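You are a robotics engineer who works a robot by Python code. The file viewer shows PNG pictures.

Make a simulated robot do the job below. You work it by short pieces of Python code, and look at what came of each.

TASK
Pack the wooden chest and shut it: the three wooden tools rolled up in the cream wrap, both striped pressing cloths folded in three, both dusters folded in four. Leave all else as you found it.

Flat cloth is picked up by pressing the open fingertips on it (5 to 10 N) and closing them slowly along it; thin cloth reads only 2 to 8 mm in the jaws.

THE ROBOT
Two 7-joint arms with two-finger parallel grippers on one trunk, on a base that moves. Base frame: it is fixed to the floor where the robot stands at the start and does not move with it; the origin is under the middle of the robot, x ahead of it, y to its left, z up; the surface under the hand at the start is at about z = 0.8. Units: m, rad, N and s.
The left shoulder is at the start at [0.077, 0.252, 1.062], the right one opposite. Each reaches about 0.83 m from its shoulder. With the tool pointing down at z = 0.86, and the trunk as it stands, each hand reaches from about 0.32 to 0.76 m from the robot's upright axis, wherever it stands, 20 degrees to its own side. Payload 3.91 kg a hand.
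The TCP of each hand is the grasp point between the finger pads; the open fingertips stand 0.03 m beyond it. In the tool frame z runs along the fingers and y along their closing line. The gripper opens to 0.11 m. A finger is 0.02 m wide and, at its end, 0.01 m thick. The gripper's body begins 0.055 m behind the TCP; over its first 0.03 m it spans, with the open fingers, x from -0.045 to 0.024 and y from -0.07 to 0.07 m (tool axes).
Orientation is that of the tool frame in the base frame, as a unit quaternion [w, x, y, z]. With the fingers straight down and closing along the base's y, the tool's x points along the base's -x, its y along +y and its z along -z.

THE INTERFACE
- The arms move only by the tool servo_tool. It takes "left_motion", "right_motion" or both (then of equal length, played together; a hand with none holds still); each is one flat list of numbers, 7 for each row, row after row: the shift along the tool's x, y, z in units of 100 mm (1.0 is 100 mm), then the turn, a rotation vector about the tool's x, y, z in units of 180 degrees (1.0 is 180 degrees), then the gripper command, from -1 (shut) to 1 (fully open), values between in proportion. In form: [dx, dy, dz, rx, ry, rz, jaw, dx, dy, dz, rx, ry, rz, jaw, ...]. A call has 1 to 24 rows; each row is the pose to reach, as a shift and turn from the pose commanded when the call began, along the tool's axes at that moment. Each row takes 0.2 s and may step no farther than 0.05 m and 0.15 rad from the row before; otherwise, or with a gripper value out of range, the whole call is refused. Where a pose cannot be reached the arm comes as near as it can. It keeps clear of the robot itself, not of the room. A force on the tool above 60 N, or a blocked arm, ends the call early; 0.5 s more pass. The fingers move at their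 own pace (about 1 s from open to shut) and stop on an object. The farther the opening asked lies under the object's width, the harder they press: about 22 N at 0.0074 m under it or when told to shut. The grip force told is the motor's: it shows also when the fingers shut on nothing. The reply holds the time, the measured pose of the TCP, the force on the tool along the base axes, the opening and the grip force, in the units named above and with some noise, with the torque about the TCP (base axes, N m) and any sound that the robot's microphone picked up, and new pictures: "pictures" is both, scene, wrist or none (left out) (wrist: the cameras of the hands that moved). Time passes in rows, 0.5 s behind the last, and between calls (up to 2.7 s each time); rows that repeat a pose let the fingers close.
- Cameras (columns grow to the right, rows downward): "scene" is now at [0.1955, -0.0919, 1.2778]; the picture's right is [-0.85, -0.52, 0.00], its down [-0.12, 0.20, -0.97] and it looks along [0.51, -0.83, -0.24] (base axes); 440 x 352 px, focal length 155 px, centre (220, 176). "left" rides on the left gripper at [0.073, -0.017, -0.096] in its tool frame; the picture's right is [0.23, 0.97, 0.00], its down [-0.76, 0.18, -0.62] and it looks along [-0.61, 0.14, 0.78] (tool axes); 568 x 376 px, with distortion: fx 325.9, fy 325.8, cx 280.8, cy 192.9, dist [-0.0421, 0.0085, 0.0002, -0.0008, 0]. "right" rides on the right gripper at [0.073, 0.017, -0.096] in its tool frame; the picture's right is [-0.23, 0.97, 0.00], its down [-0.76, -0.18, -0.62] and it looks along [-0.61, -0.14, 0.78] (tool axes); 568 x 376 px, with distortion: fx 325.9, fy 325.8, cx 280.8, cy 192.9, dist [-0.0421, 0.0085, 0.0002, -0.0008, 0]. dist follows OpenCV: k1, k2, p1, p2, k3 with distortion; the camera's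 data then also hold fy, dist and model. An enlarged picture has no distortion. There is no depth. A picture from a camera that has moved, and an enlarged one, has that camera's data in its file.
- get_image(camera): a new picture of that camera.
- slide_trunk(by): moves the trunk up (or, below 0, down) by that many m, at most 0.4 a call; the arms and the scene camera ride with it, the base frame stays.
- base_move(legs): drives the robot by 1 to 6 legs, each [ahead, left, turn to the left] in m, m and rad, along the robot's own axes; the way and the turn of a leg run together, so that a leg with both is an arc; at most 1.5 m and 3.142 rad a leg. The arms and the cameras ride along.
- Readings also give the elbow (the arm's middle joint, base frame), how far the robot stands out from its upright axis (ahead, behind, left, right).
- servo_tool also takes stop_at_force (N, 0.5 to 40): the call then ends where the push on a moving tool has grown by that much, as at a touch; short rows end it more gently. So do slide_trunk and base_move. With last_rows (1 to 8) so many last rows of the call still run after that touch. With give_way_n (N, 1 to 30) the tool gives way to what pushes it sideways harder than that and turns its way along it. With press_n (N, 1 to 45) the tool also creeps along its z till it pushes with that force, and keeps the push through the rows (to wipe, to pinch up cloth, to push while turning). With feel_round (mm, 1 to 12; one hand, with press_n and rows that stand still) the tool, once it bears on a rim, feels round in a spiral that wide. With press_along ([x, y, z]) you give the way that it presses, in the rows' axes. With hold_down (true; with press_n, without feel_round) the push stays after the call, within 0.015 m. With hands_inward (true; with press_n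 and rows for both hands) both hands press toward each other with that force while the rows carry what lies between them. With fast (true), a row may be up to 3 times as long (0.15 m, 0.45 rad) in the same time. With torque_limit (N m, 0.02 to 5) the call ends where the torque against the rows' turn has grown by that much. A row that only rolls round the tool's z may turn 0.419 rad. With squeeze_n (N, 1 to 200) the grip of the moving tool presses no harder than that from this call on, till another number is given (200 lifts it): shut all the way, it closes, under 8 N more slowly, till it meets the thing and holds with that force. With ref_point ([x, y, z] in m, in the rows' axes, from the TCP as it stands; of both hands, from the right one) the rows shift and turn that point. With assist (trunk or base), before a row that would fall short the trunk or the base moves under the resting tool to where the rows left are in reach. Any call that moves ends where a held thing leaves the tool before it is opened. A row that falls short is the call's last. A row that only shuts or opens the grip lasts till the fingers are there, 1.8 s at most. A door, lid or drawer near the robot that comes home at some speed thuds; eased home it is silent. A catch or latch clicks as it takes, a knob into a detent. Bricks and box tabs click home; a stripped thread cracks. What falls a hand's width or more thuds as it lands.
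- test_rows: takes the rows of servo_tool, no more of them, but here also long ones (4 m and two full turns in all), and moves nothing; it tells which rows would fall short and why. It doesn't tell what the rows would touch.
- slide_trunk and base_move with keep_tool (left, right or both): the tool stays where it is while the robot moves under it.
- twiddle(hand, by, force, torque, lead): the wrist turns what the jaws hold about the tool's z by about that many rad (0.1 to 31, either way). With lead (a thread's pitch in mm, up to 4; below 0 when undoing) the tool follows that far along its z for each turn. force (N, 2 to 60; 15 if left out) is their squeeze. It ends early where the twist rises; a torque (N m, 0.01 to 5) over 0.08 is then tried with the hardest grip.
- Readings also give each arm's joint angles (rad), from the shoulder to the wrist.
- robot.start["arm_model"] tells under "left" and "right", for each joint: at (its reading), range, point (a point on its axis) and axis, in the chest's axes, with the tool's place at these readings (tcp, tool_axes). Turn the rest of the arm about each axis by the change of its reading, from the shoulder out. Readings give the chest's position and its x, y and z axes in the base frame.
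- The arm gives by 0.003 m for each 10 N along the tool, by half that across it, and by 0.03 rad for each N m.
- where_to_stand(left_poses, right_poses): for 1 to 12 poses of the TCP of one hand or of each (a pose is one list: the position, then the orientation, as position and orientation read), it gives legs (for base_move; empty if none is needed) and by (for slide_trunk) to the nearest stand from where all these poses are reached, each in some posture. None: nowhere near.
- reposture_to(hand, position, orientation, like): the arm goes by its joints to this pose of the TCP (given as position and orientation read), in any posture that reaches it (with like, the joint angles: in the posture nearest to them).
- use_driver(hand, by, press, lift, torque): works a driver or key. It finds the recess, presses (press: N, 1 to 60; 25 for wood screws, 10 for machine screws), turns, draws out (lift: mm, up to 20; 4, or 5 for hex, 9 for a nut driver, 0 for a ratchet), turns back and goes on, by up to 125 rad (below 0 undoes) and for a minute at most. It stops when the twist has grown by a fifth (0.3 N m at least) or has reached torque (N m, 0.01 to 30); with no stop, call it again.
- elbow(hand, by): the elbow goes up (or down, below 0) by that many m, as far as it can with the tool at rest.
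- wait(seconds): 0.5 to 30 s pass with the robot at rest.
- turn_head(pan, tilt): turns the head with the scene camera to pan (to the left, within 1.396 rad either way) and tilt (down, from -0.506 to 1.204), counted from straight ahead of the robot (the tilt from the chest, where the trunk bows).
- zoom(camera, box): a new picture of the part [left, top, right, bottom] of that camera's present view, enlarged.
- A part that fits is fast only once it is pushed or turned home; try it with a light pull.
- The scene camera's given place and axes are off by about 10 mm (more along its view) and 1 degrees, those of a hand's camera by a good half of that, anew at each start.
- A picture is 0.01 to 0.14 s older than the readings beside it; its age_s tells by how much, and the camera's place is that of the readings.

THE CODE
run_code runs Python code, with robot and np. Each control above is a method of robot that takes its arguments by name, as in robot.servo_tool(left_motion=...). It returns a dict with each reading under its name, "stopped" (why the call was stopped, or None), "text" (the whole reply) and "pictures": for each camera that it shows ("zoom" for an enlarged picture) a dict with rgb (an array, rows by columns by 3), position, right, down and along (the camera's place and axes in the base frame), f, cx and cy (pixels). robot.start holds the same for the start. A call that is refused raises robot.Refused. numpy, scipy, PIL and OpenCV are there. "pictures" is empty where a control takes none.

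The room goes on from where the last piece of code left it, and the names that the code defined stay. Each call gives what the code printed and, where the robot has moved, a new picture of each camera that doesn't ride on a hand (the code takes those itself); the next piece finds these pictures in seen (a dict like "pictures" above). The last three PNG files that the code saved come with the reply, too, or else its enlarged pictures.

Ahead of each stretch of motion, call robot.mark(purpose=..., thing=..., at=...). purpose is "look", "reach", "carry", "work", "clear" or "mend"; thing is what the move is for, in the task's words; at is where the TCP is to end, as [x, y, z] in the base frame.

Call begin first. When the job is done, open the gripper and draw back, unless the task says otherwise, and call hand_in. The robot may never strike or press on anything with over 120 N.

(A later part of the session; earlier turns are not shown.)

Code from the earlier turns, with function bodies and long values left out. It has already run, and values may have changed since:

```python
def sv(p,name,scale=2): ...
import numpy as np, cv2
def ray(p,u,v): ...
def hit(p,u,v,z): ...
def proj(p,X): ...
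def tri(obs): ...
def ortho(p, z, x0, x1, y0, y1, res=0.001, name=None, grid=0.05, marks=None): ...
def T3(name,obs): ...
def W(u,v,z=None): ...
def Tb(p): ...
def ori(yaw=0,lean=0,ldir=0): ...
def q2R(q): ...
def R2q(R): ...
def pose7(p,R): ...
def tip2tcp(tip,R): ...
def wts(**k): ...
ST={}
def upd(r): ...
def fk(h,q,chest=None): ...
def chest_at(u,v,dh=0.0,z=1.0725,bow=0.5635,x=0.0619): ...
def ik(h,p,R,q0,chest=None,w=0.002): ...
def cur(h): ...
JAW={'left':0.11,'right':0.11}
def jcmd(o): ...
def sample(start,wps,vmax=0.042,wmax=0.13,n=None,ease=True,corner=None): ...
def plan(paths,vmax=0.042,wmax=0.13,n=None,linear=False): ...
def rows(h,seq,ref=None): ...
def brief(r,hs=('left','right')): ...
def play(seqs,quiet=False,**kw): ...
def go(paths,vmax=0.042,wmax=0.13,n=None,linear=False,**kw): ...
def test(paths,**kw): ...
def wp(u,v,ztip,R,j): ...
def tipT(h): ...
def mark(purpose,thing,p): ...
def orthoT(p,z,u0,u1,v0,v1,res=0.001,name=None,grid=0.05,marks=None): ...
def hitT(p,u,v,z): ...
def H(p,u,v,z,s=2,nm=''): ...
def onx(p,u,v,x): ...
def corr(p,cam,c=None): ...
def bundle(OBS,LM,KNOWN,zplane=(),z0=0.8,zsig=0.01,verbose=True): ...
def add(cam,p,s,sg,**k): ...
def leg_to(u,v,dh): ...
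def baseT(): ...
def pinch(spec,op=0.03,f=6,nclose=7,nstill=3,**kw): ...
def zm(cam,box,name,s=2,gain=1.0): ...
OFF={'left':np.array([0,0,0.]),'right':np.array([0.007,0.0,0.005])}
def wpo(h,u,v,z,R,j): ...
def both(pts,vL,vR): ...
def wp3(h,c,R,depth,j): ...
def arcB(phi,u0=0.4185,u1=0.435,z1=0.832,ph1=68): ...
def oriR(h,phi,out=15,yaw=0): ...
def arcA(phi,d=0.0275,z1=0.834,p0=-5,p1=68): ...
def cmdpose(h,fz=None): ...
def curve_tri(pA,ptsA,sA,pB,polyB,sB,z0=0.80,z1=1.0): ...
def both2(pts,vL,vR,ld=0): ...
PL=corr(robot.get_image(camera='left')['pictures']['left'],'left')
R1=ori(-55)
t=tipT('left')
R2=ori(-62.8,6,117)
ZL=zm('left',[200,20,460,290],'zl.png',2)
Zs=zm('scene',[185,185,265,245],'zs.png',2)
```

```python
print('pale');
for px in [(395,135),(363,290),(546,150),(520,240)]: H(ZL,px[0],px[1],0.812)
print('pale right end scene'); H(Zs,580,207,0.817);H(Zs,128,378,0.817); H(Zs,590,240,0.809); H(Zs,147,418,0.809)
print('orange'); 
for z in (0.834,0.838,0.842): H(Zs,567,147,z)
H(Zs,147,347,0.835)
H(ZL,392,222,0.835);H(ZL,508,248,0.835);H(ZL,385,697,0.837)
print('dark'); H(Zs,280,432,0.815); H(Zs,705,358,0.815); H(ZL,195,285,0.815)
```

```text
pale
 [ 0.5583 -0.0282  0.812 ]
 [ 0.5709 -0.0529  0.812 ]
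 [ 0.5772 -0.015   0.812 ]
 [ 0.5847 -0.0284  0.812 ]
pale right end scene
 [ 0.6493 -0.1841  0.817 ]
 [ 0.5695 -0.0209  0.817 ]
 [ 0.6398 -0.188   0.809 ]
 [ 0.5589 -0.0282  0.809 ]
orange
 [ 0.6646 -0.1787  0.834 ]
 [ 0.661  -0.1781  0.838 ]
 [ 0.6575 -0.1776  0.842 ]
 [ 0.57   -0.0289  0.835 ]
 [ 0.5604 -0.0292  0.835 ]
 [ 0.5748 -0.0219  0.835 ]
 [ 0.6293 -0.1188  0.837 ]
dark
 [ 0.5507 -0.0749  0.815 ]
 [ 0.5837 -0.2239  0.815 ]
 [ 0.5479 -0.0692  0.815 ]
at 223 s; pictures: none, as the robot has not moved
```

```python
R2=ori(-66,4.8,114)
r=go({'left':[wp(0.5818,-0.052,0.8245,R2,0)]},n=2,quiet=True)
r=go({'left':[wp(0.5818,-0.052,0.8185,R2,0)]},vmax=0.002,stop_at_force=1.0)
print(tipT('left'))
ZL=zm('left',[200,20,460,290],'zl.png',2)
Zs=zm('scene',[185,185,265,245],'zs.png',2)
```

```text
t=224.6 
 left T[ 0.5807 -0.0494  0.8519] z^[ 0.04 -0.08 -1.  ] open 0.0173 grip 14.5 F[-0.2 -0.1  0.3] q[ 1.74  0.35 -1.57  1.38  1.37 -1.35 -0.11] elbowT[0.4  0.21 1.09]
 STOPPED: stopped in row 4 (left hand): the force on the tool changed by as much as was asked; the commanded pose now lies on the row's line, as far along as the tool got
  > left joints allow a turn about the tool's z of: [2.793, -3.142]
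  > stopped in row 4 (left hand): the force on the tool changed by as much as was asked; the commanded pose now lies on the row's line, as far along as the tool got
 rows 4 err 0.0035
[ 0.58180914 -0.05172709  0.82201405]
at 225 s; pictures: scene, zl.png, zs.png
```

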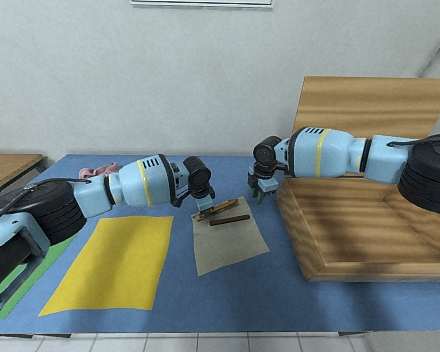

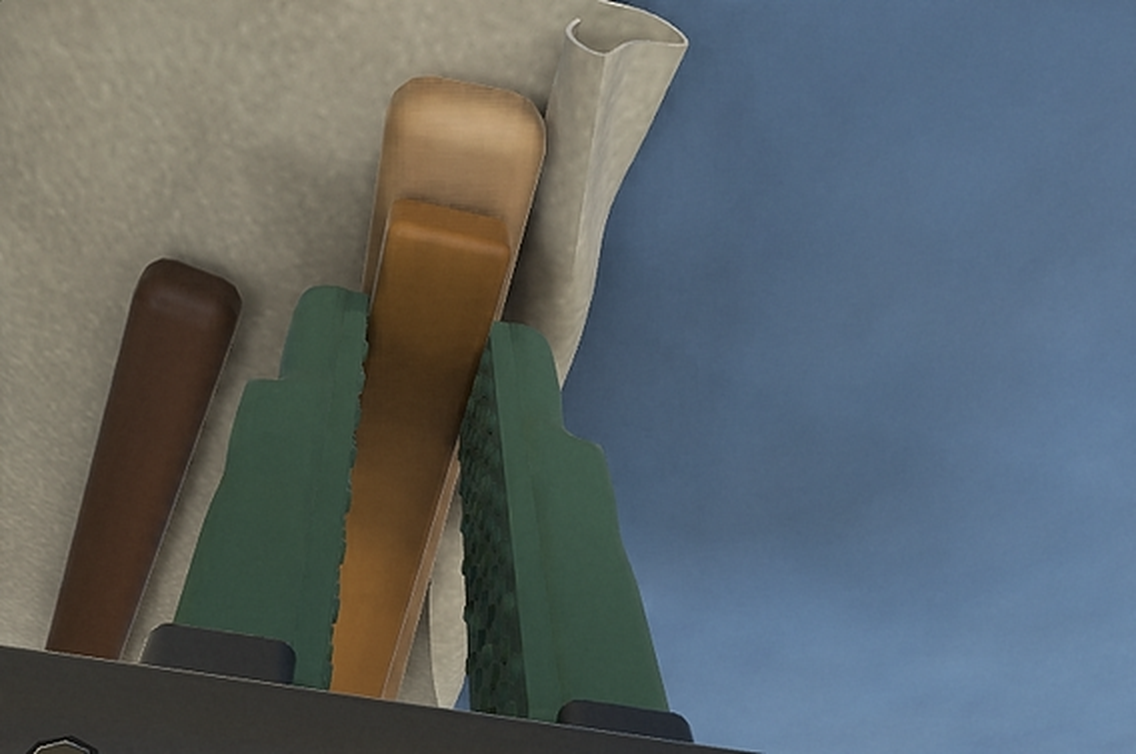

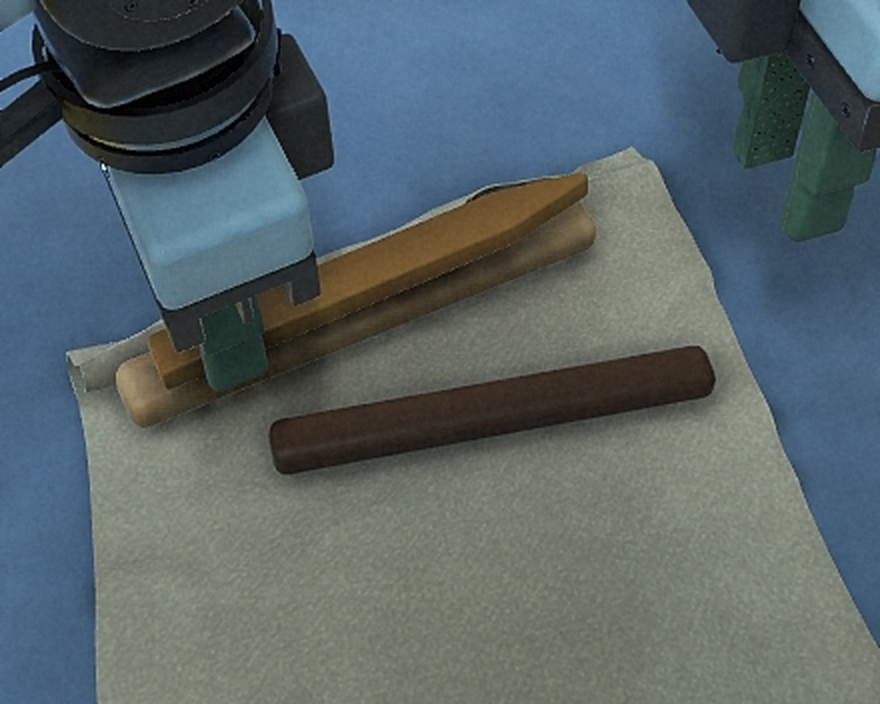

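```python
r=go({'left':[wp(0.5818,-0.052,0.8192,R2,0)]},n=1,quiet=True); print(ST['left_ft_force'])
def na(n,a,yaw):
    y=np.radians(yaw); return (n*np.cos(y)+a*np.sin(y), n*np.sin(y)-a*np.cos(y))
R3=ori(-63.4)
g=na(0.4685,0.380,26.6); print(g)
mark('reach','wooden tools',tip2tcp(W(g[0],g[1],0.8075),R3))
JAW['left']=0.017
r=play({'left':[wp(0.5818,-0.052,0.8192,R2,0.024),wp(0.5818,-0.052,0.8192,R2,0.032)]},quiet=True,squeeze_n=200)
r=go({'left':[wp(0.5818,-0.052,0.84,R2,0.04),wp(0.586,-0.10,0.845,R3,0.08),wp(g[0],g[1],0.835,R3,0.09)]},vmax=0.025)
PL=corr(robot.get_image(camera='left')['pictures']['left'],'left'); sv(PL,'l.png',2)
Zs=zm('scene',[185,185,265,245],'zs.png',2)
```

```text
[0.3, -0.3, 3.4]
(np.float64(0.5890597133379765), np.float64(-0.13000347734649625))
t=227.2 
 left T[ 0.5896 -0.1299  0.8652] z^[-0.  0. -1.] open 0.0901 grip 0.0 F[-0.   0.2  0.1] q[ 1.76  0.06 -1.56  1.08  1.38 -1.47 -0.07] elbowT[0.41 0.12 1.09]
  > left joints allow a turn about the tool's z of: [2.793, -3.142]
 rows 5 err 0.0006
at 227 s; pictures: scene, l.png, zs.png
```

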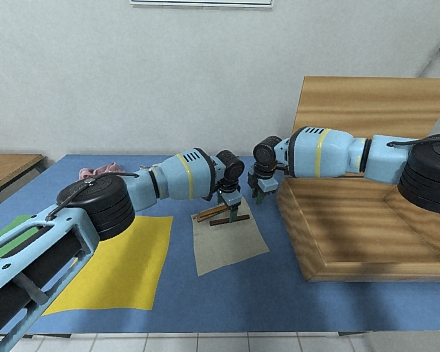

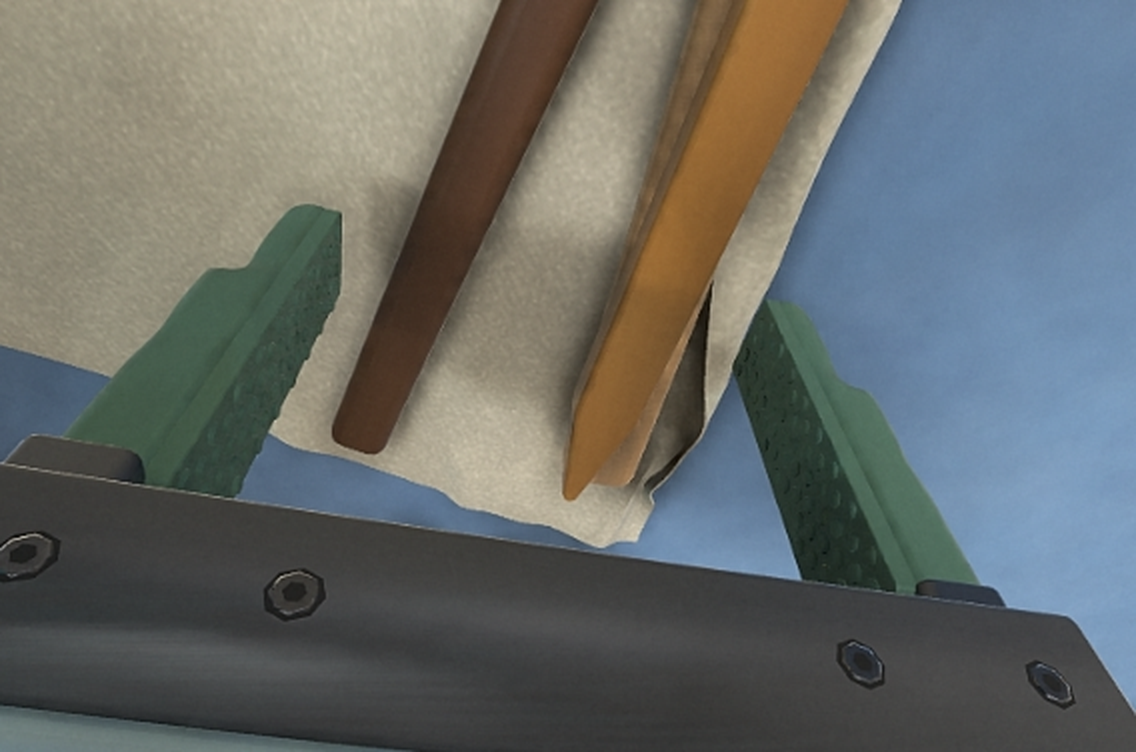

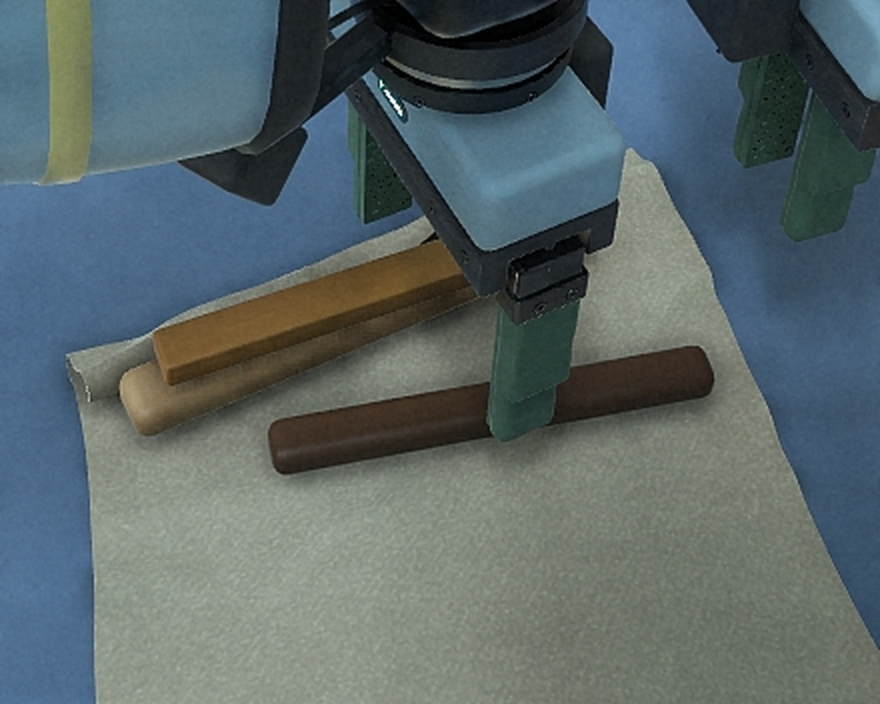

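```python
def toNA(p,yaw):
    y=np.radians(yaw); return np.array([p[0]*np.cos(y)+p[1]*np.sin(y), p[0]*np.sin(y)-p[1]*np.cos(y)])
for nm,px,z in [('curl outer',(770,280),0.806),('curl outer',(830,150),0.806),('curl outer',(715,410),0.806),('curl lip',(711,285),0.815),('curl lip',(705,400),0.815),('orange far',(715,270),0.827),('orange far',(845,5),0.827),('orange near',(650,230),0.827),('orange near',(745,5),0.827),('pale near',(640,215),0.811),('pale near',(697,5),0.811),('pale near',(575,400),0.811),('pale far',(632,480),0.815),('dark near',(418,215),0.81),('dark near',(497,5),0.81),('dark near',(335,430),0.81),('dark end',(358,445),0.816),('pale end',(615,484),0.818),('orange tip',(570,498),0.827)]:
    print(nm,toNA(hitT(PL,px[0]/2,px[1]/2,z),26.6).round(4))
ZL=zm('left',[250,60,450,290],'zl.png',2.5)
```

```text
curl outer [0.5278 0.3792]
curl outer [0.5272 0.3436]
curl outer [0.5304 0.4254]
curl lip [0.5096 0.38  ]
curl lip [0.5217 0.4157]
orange far [0.5045 0.3702]
orange far [0.5078 0.3143]
orange near [0.4871 0.3643]
orange near [0.4903 0.3187]
pale near [0.4875 0.3679]
pale near [0.4852 0.3222]
pale near [0.4862 0.4277]
pale far [0.5111 0.4524]
dark near [0.4352 0.3807]
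dark near [0.4461 0.3317]
dark near [0.4168 0.4577]
dark end [0.4253 0.4564]
pale end [0.5053 0.4524]
orange tip [0.4906 0.4523]
at 227 s; pictures: zl.png
```

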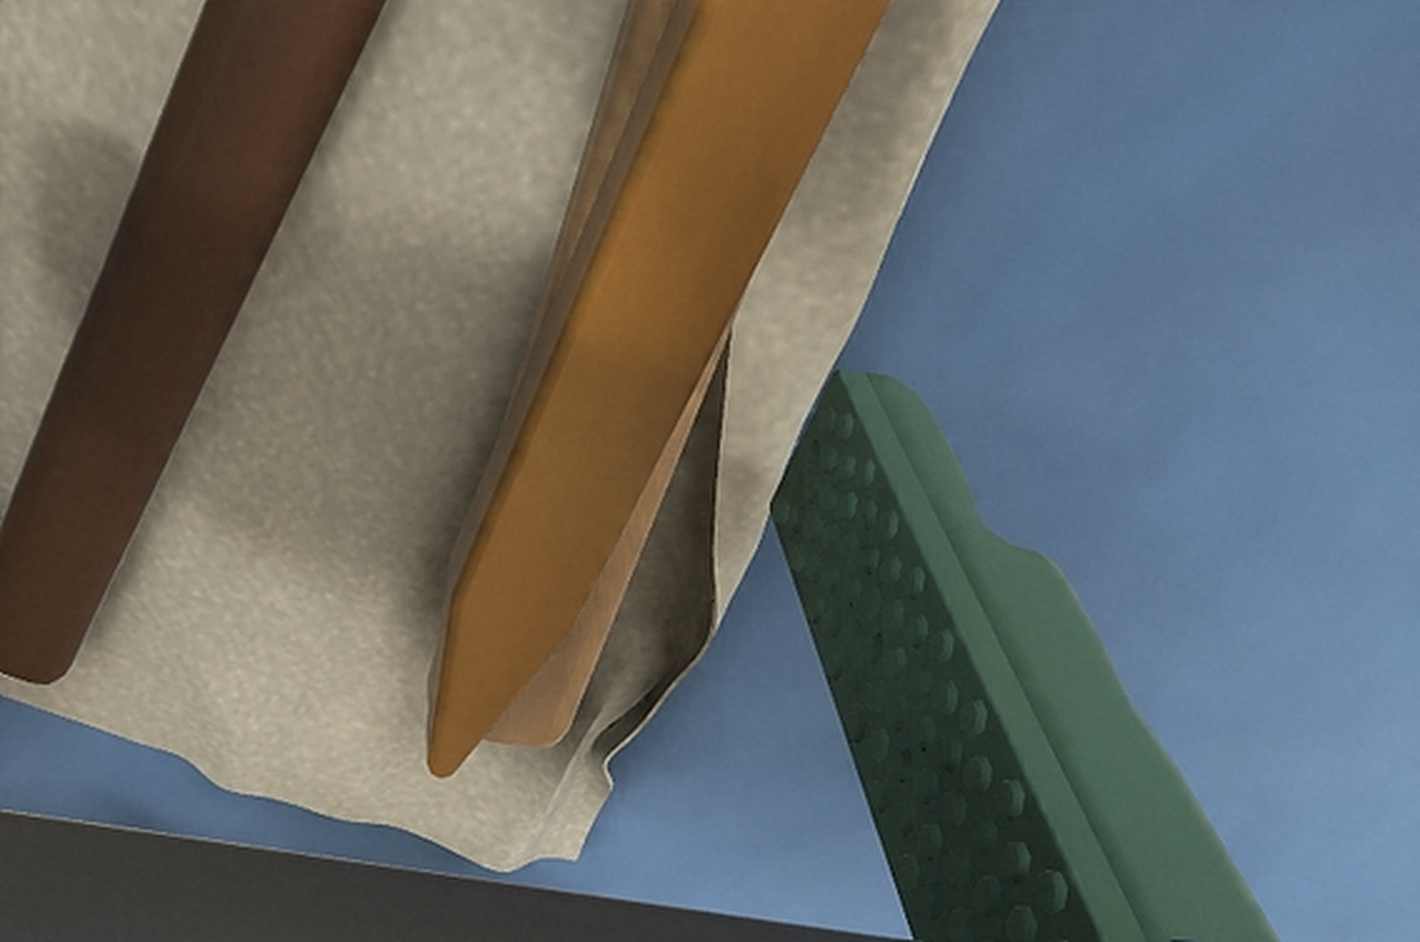

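```python
g=na(0.469,0.380,26.6)
r=go({'left':[wp(g[0],g[1],0.8085,R3,0.09)]},vmax=0.01,stop_at_force=3)
z=tipT('left')[2]
seq=[]
for k in np.linspace(0,1,7)[1:]:
    op=0.09-k*(0.09-0.042); n=0.514-k*0.004-op/2; a=0.380-k*0.012
    g=na(n,a,26.6); seq.append(wp(g[0],g[1],z,R3,op))
seq+=[wp(g[0],g[1],z,R3,0.03)]*2
if not r.get('stopped'): r=play({'left':seq},squeeze_n=12)
PL=corr(robot.get_image(camera='left')['pictures']['left'],'left'); sv(PL,'l.png',2)
Zs=zm('scene',[185,185,265,245],'zs.png',2)
```

```text
t=228.7 
 left T[ 0.5899 -0.1297  0.8382] z^[-0. -0. -1.] open 0.0901 grip 0.1 F[ 0.1 -0.2  0.1] q[ 1.74  0.04 -1.6   1.03  1.38 -1.41 -0.1 ] elbowT[0.4  0.11 1.08]
  > left joints allow a turn about the tool's z of: [2.793, -3.142]
 rows 3 err 0.0005
t=235.5 
 left T[ 0.6023 -0.1099  0.8384] z^[ 0. -0. -1.] open 0.0412 grip 10.8 F[ 0.3 -0.3 -0.1] q[ 1.74  0.08 -1.59  1.02  1.37 -1.41 -0.14] elbowT[0.41 0.12 1.08]
  > left joints allow a turn about the tool's z of: [2.793, -3.142]
 rows 8 err 0.0004
at 238 s; pictures: scene, l.png, zs.png
```

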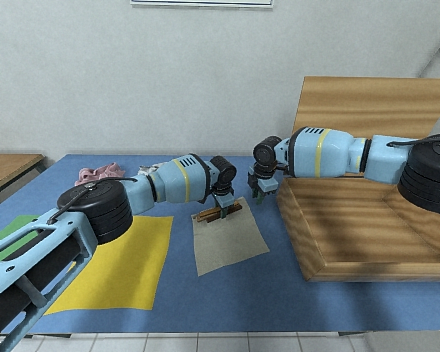

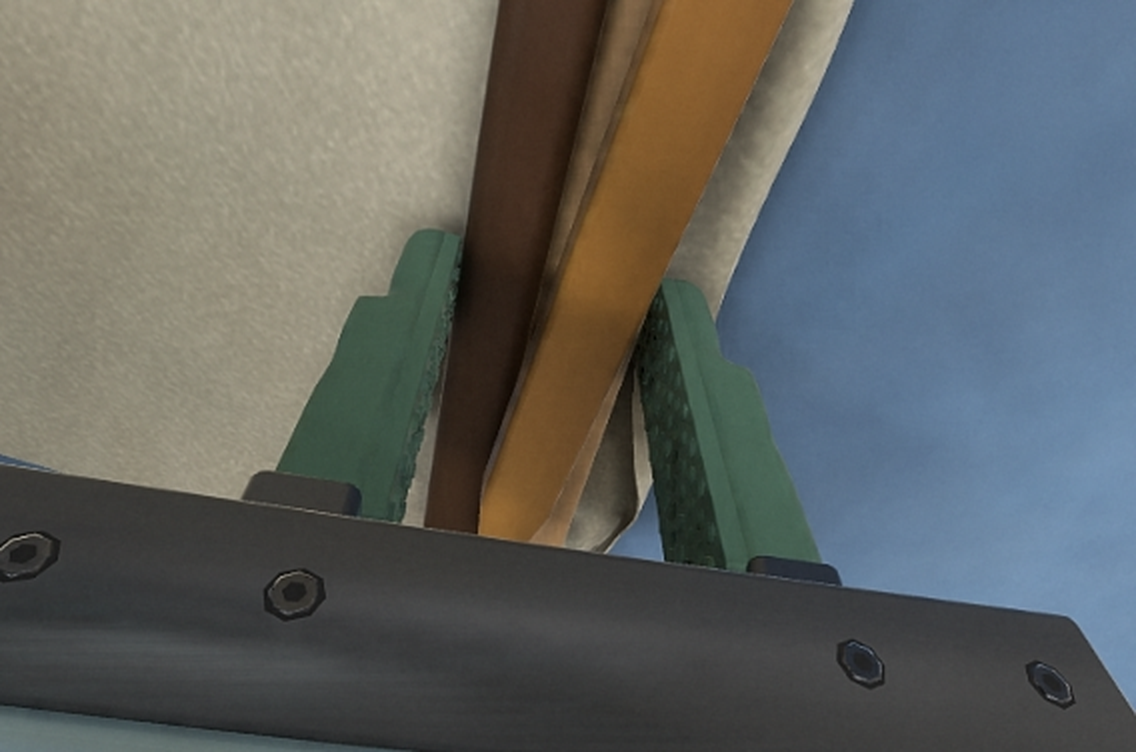

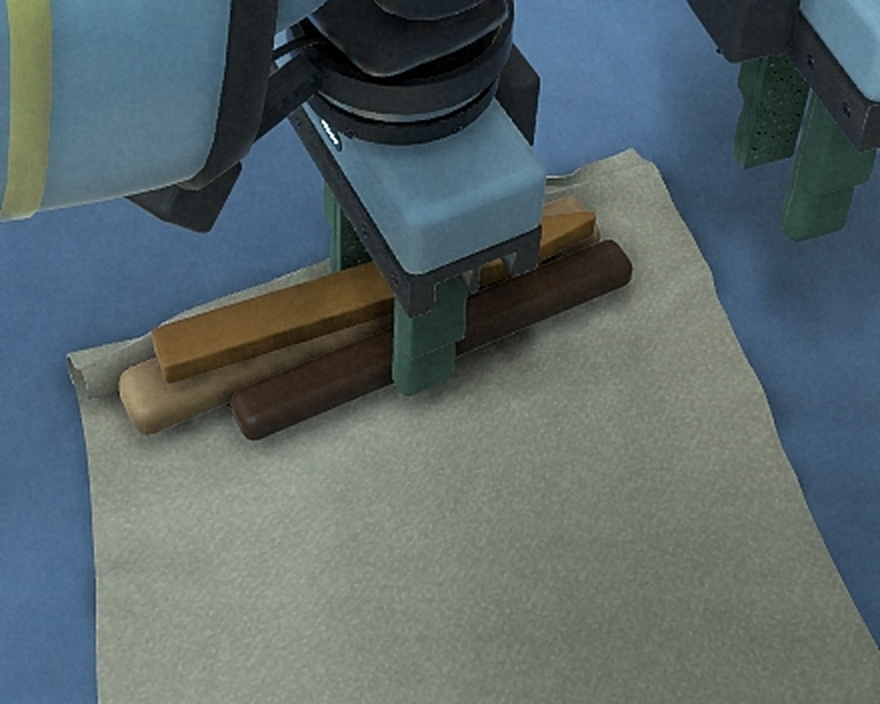

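```python
t=tipT('left'); R4=ori(-71.5); g=na(0.489,0.297,18.5); print(g)
mark('carry','wooden tools',tip2tcp(W(g[0],g[1],0.8085),R4))
r=go({'left':[wp(t[0],t[1],0.817,R3,0.03),wp((t[0]+g[0])/2,(t[1]+g[1])/2,0.821,ori(-67.5),0.03),wp(g[0],g[1],0.815,R4,0.03)]},vmax=0.009)
PL=corr(robot.get_image(camera='left')['pictures']['left'],'left'); sv(PL,'l.png',2)
Zs=zm('scene',[175,180,285,285],'zs.png',2)
```

```text
(np.float64(0.5579697503481438), np.float64(-0.12649014861415114))
t=239.9 
 left T[ 0.5578 -0.1267  0.8448] z^[ 0.  0. -1.] open 0.0412 grip 10.4 F[-0.3  0.  -0.4] q[ 1.73  0.12 -1.6   1.24  1.35 -1.44 -0.1 ] elbowT[0.4  0.14 1.08]
  > left joints allow a turn about the tool's z of: [2.793, -3.142]
 rows 7 err 0.0003
at 242 s; pictures: scene, l.png, zs.png
```

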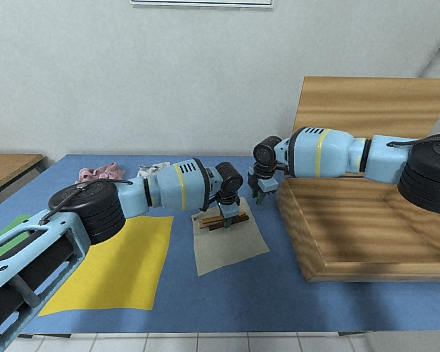

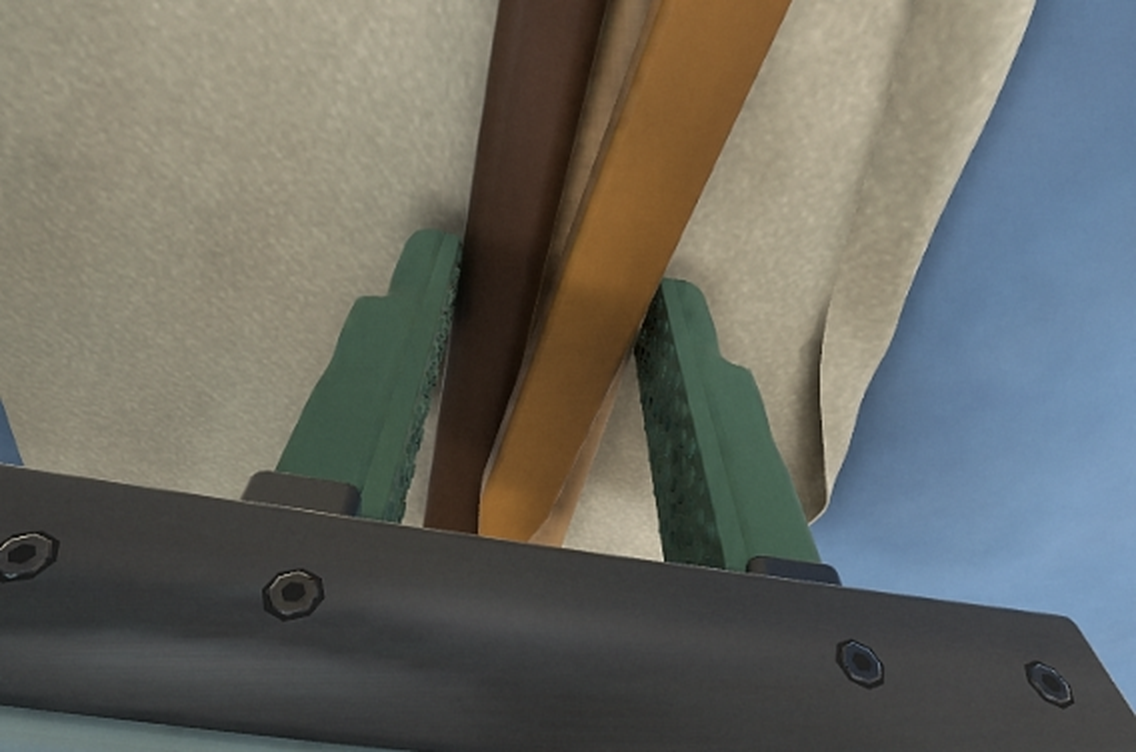

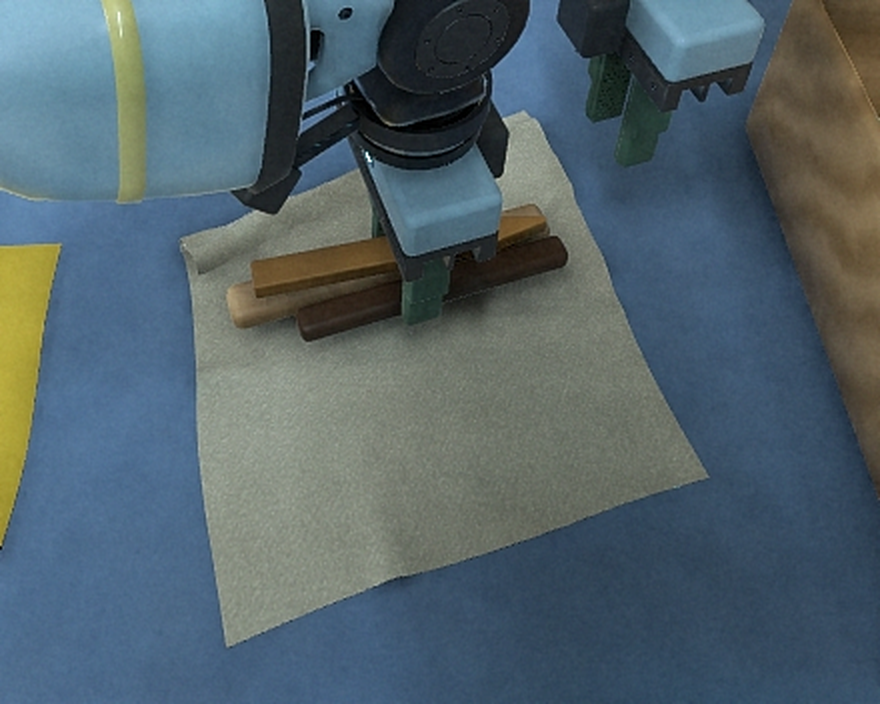

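```python
for nm,px,z in [('pale L end',(230,305),0.818),('dark R end',(567,250),0.818),('cloth L',(196,330),0.802),('cloth R',(603,260),0.802),('cloth L far',(181,240),0.803),('lip L',(200,273),0.806),('FR',(526,112),0.802),('NL',(228,646),0.802),('NR',(708,477),0.802)]:
    print(nm,toNA(hitT(Zs,px[0]/2,px[1]/2,z),18.5).round(4))
for nm,px,z in [('curl outer',(1030,15),0.805),('curl outer',(900,320),0.805),('curl outer',(830,500),0.805),('lip',(905,20),0.804),('lip',(855,190),0.805),('lip',(822,350),0.808)]:
    print(nm,toNA(hitT(PL,px[0]/2,px[1]/2,z),18.5).round(4))
```

```text
pale L end [0.4966 0.2009]
dark R end [0.4737 0.3923]
cloth L [0.4969 0.1807]
cloth R [0.4703 0.4164]
cloth L far [0.5563 0.1828]
lip L [0.529  0.1893]
FR [0.5885 0.42  ]
NL [0.3423 0.1663]
NR [0.3425 0.4087]
curl outer [0.5629 0.2246]
curl outer [0.5747 0.2903]
curl outer [0.5891 0.3541]
lip [0.5412 0.2311]
lip [0.5476 0.263 ]
lip [0.5582 0.3013]
at 242 s; pictures: none, as the robot has not moved
```

```python
g=na(0.489,0.297,18.5)
r=go({'left':[wp(g[0],g[1],0.8082,R4,0.03)]},n=2,quiet=True); print(ST['left_ft_force'])
JAW['left']=0.041
mark('clear','wooden tools',tip2tcp(W(g[0],g[1],0.84),R4))
r=play({'left':[wp(g[0],g[1],0.8082,R4,0.054)]},quiet=True,squeeze_n=200)
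YW=18.5
def wn(h,n,a,z,phi,j,out=8,yaw=None):
    y=YW if yaw is None else yaw
    u,v=na(n,a,y); return wpo(h,u,v,z,oriR(h,phi,out,y),j)
def tipN(h,yaw=None):
    t=tipT(h)-np.array(OFF[h]); return np.r_[toNA(t,YW if yaw is None else yaw),t[2]].round(4)
P={'left':[wp(g[0],g[1],0.842,R4,0.054),wn('left',0.52,0.24,0.85,0,0.03,4),wn('left',0.5395,0.21,0.83,0,0.02,4)],
   'right':[cur('right')+(0.024,),wn('right',0.56,0.39,0.86,0,0.028,4),wn('right',0.583,0.368,0.835,0,0.03,4)]}
mark('reach','cream wrap',P['left'][-1][0])
test(P,vmax=0.025)
```

```text
[-0.2, 0.3, 0.2]
N 6 every row is in reach
at 246 s; pictures: scene
```

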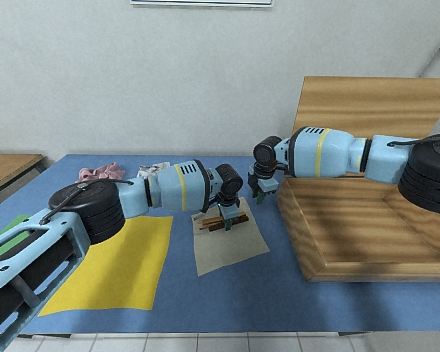

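```python
r=go(P,vmax=0.022)
ZL=zm('left',[170,20,470,290],'zl.png',2)
ZR=zm('right',[100,20,400,290],'zr.png',2,1.3)
Zs=zm('scene',[175,180,285,285],'zs.png',2)
print(tipN('left'),tipN('right'))
```

```text
t=248.1 
 left T[ 0.5771 -0.0254  0.8604] z^[ 0.02 -0.07 -1.  ] open 0.0201 grip 0.1 F[-0.3 -0.6  0.2] q[ 1.75  0.41 -1.57  1.42  1.39 -1.39 -0.22] elbowT[0.39 0.23 1.09]
 right T[ 0.6775 -0.1654  0.8702] z^[-0.02  0.07 -1.  ] open 0.0302 grip 0.2 F[-0.1 -0.  -0.1] q[ 1.87 -0.15 -1.88  0.36  1.87 -1.35 -1.4 ] elbowT[ 0.4  -0.3   1.12]
  > left joints allow a turn about the tool's z of: [2.793, -3.316]
  > right joints allow a turn about the tool's z of: [4.538, -1.571]
 rows 7 err 0.0009
[0.5391 0.2093 0.8305] [0.5834 0.3676 0.8353]
at 248 s; pictures: scene, zl.png, zr.png, zs.png
```

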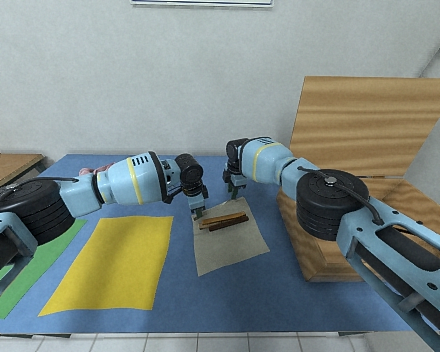

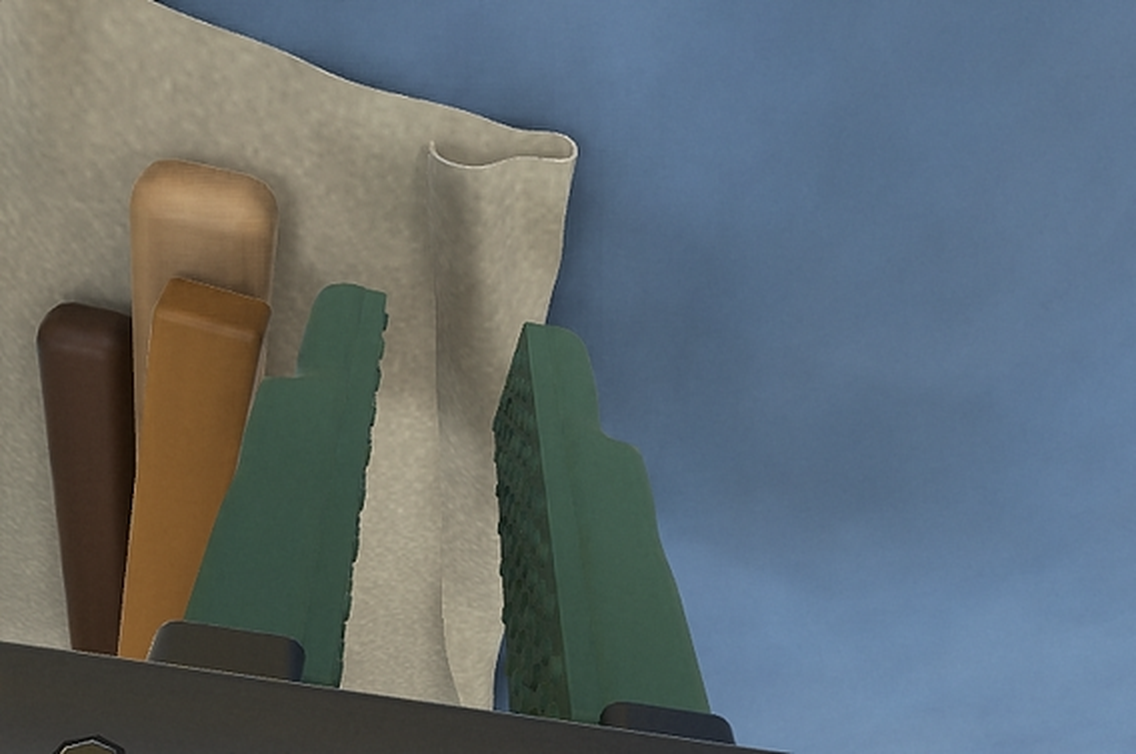

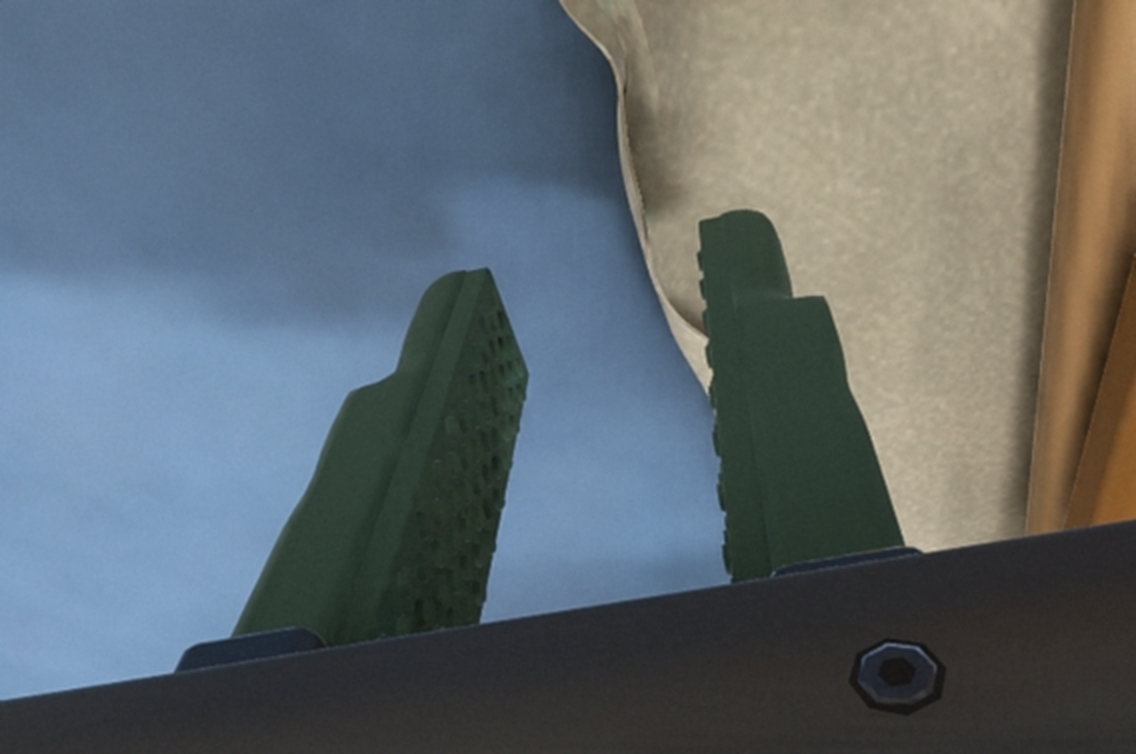

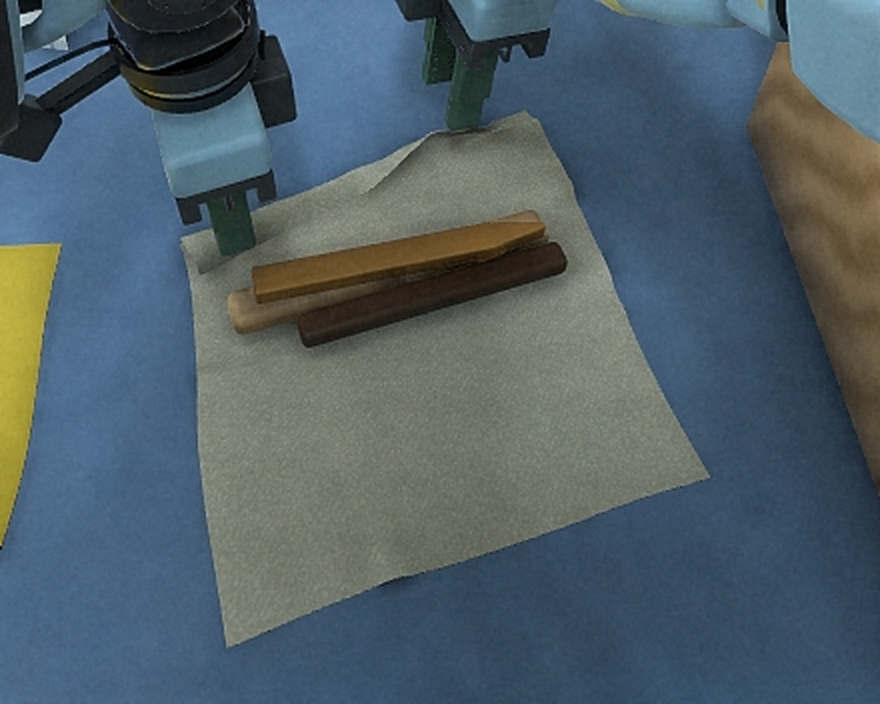

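```python
def HN(p,px,z,nm='',s=2,h=None):
    x=hitT(p,px[0]/s,px[1]/s,z); o=toNA(x,YW); print(nm,o.round(4)); return o
for nm,px,z in [('lip end',(431,145),0.803),('arch',(470,167),0.811),('dip',(525,158),0.807),('fold',(576,150),0.805),('lip',(436,290),0.803),('lip',(440,420),0.803),('fold',(556,290),0.805),('pale far',(278,215),0.811)]: HN(ZL,px,z,nm)
print('right (told frame)')
for nm,px,z in [('edge',(622,90),0.812),('base',(620,150),0.808),('lip',(645,220),0.818),('base',(655,290),0.808),('lip',(705,335),0.816),('pale far',(1055,200),0.815)]: HN(ZR,px,z,nm)
print(toNA(tipT('right'),YW),OFF)
X,e=tri([(ZL,470/2,167/2),(Zs,196/2,262/2)]); print(toNA(Tb(X),YW),X[2],e)
for phi,out in [(0,4),(0,12),(6,10)]:
    test({'right':[wn('right',0.578,0.365,0.800,phi,0.03,out)]})
```

```text
lip end [0.5313 0.1872]
arch [0.5378 0.186 ]
dip [0.5464 0.1841]
fold [0.5544 0.1816]
lip [0.5378 0.2134]
lip [0.5451 0.2432]
fold [0.559 0.207]
pale far [0.5087 0.2014]
right (told frame)
edge [0.5844 0.3912]
base [0.5875 0.3805]
lip [0.5852 0.372 ]
base [0.5877 0.3529]
lip [0.5798 0.346 ]
pale far [0.5172 0.3581]
[0.59005607 0.36981483] {'left': array([0., 0., 0.]), 'right': array([0.007, 0.   , 0.005])}
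[0.53817659 0.18849773] 0.8040965676662816 [0.0003156995804824062, 0.0003156995804823065]
N 1 every row is in reach
N 2 every row is in reach
N 2 every row is in reach
at 248 s; pictures: scene
```

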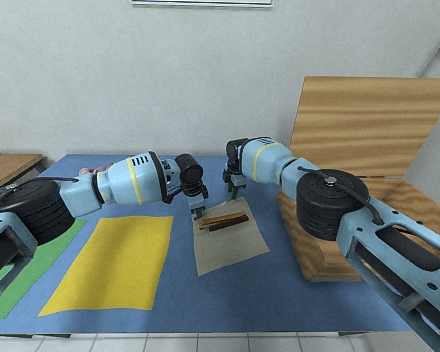

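```python
def pinchN(spec,f=6,nclose=6,nstill=3,z0=0.806,**kw):
    """spec: hand -> (n,a,op,shift_n,out,phi)"""
    seq={}
    for h,(n,a,op,sh,out,phi) in spec.items():
        z=tipN(h)[2]
        s=[wn(h,n,a,z,phi,op,out)]*nstill
        for i in range(1,nclose+1):
            k=i/nclose; s.append(wn(h,n+sh*k,a,z,phi,op*(1-k),out))
        s.append(s[-1]); seq[h]=s
    return play(seq,press_n=f,**kw)
r=go({'left':[wn('left',0.5415,0.205,0.808,0,0.017,2)],'right':[wn('right',0.5795,0.367,0.807,0,0.024,3)]},vmax=0.015,quiet=True)
r=pinchN({'left':(0.5415,0.205,0.017,-0.0085,2,0),'right':(0.5795,0.367,0.024,-0.012,3,0)})
print(tipN('left'),tipN('right'))
ZL=zm('left',[170,20,470,290],'zl.png',2)
ZR=zm('right',[100,20,400,290],'zr.png',2,1.3)
Zs=zm('scene',[175,180,285,285],'zs.png',2)
```

```text
t=251.6 
 left T[ 0.5704 -0.0244  0.8319] z^[ 0.02 -0.03 -1.  ] open 0.0019 grip 17.1 F[1.9 0.3 6.2] q[ 1.7   0.38 -1.6   1.38  1.34 -1.36 -0.22] elbowT[0.39 0.22 1.08]
 right T[ 0.6625 -0.1679  0.8366] z^[-0.01  0.05 -1.  ] open 0.0019 grip 9.2 F[1.  1.3 5.7] q[ 1.83 -0.1  -1.99  0.5   1.91 -1.24 -1.33] elbowT[ 0.4  -0.32  1.11]
  > left joints allow a turn about the tool's z of: [2.793, -3.316]
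  > right joints allow a turn about the tool's z of: [4.363, -1.745]
 rows 10 err 0.0060
[0.5334 0.2051 0.8019] [0.5686 0.3658 0.8016]
at 252 s; pictures: scene, zl.png, zr.png, zs.png
```

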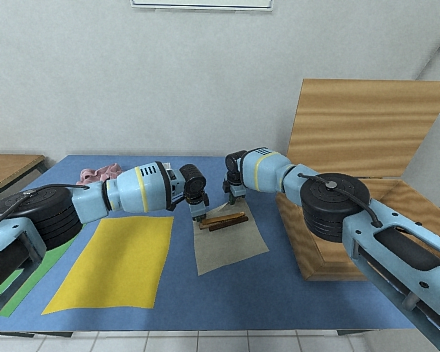

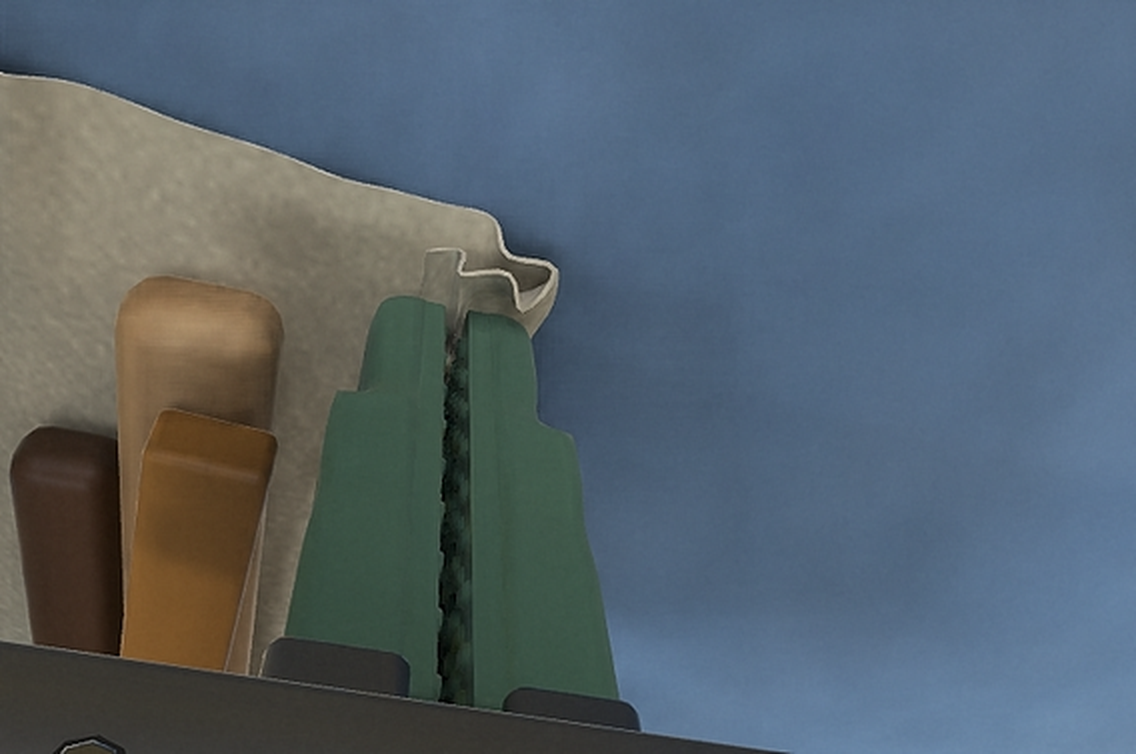

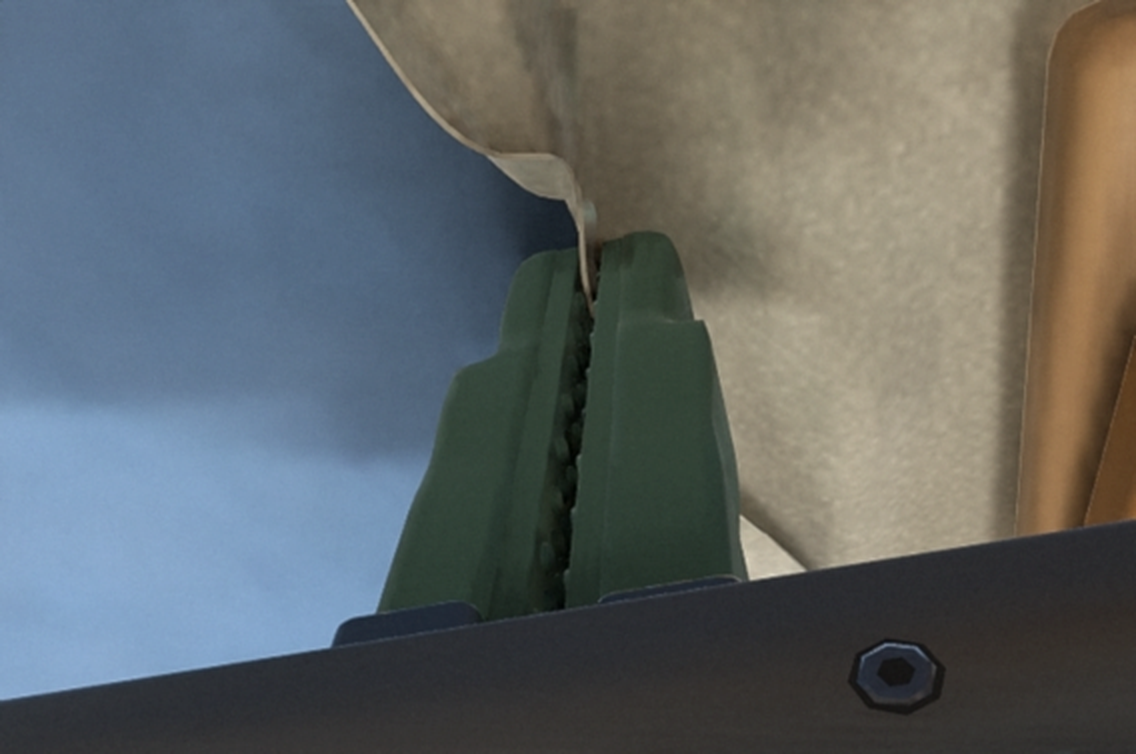

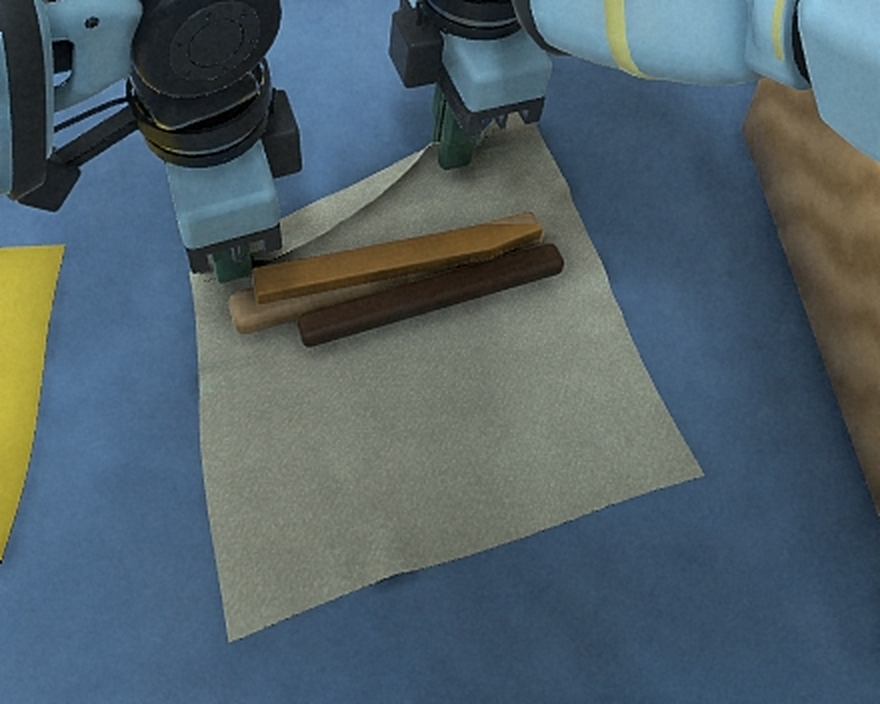

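```python
aL,aR=0.206,0.366
mark('work','cream wrap',wn('left',0.46,aL,0.82,40,0,3)[0])
P={'left':[wn('left',0.537,aL,0.825,0,0,2),wn('left',0.530,aL,0.853,6,0,3),wn('left',0.505,aL,0.866,16,0,3)],
   'right':[wn('right',0.562,aR,0.825,0,0,3),wn('right',0.538,aR,0.851,6,0,3),wn('right',0.508,aR,0.860,16,0,3)]}
r=go(P,vmax=0.016)
PL=corr(robot.get_image(camera='left')['pictures']['left'],'left'); sv(PL,'l.png',2)
PR=corr(robot.get_image(camera='right')['pictures']['right'],'right'); sv(PR,'r.png',2)
Zs=zm('scene',[175,180,285,285],'zs.png',2)
```

```text
t=253.5 
 left T[ 0.5361 -0.0367  0.8929] z^[ 0.27  0.04 -0.96] open 0.0019 grip 16.1 F[-0.3 -1.   0.2] q[ 1.79  0.45 -1.63  1.78  1.1  -1.45  0.12] elbowT[0.39 0.25 1.11]
 right T[ 0.5969 -0.1908  0.8918] z^[ 0.24  0.14 -0.96] open 0.0017 grip 9.3 F[-0.3 -0.3  0. ] q[ 2.13  0.3  -2.11  1.5   1.58 -0.87 -0.68] elbowT[ 0.4  -0.45  1.21]
  > left joints allow a turn about the tool's z of: [3.142, -3.491]
  > right joints allow a turn about the tool's z of: [3.665, -2.269]
 rows 7 err 0.0022
at 254 s; pictures: scene, l.png, r.png, zs.png
```

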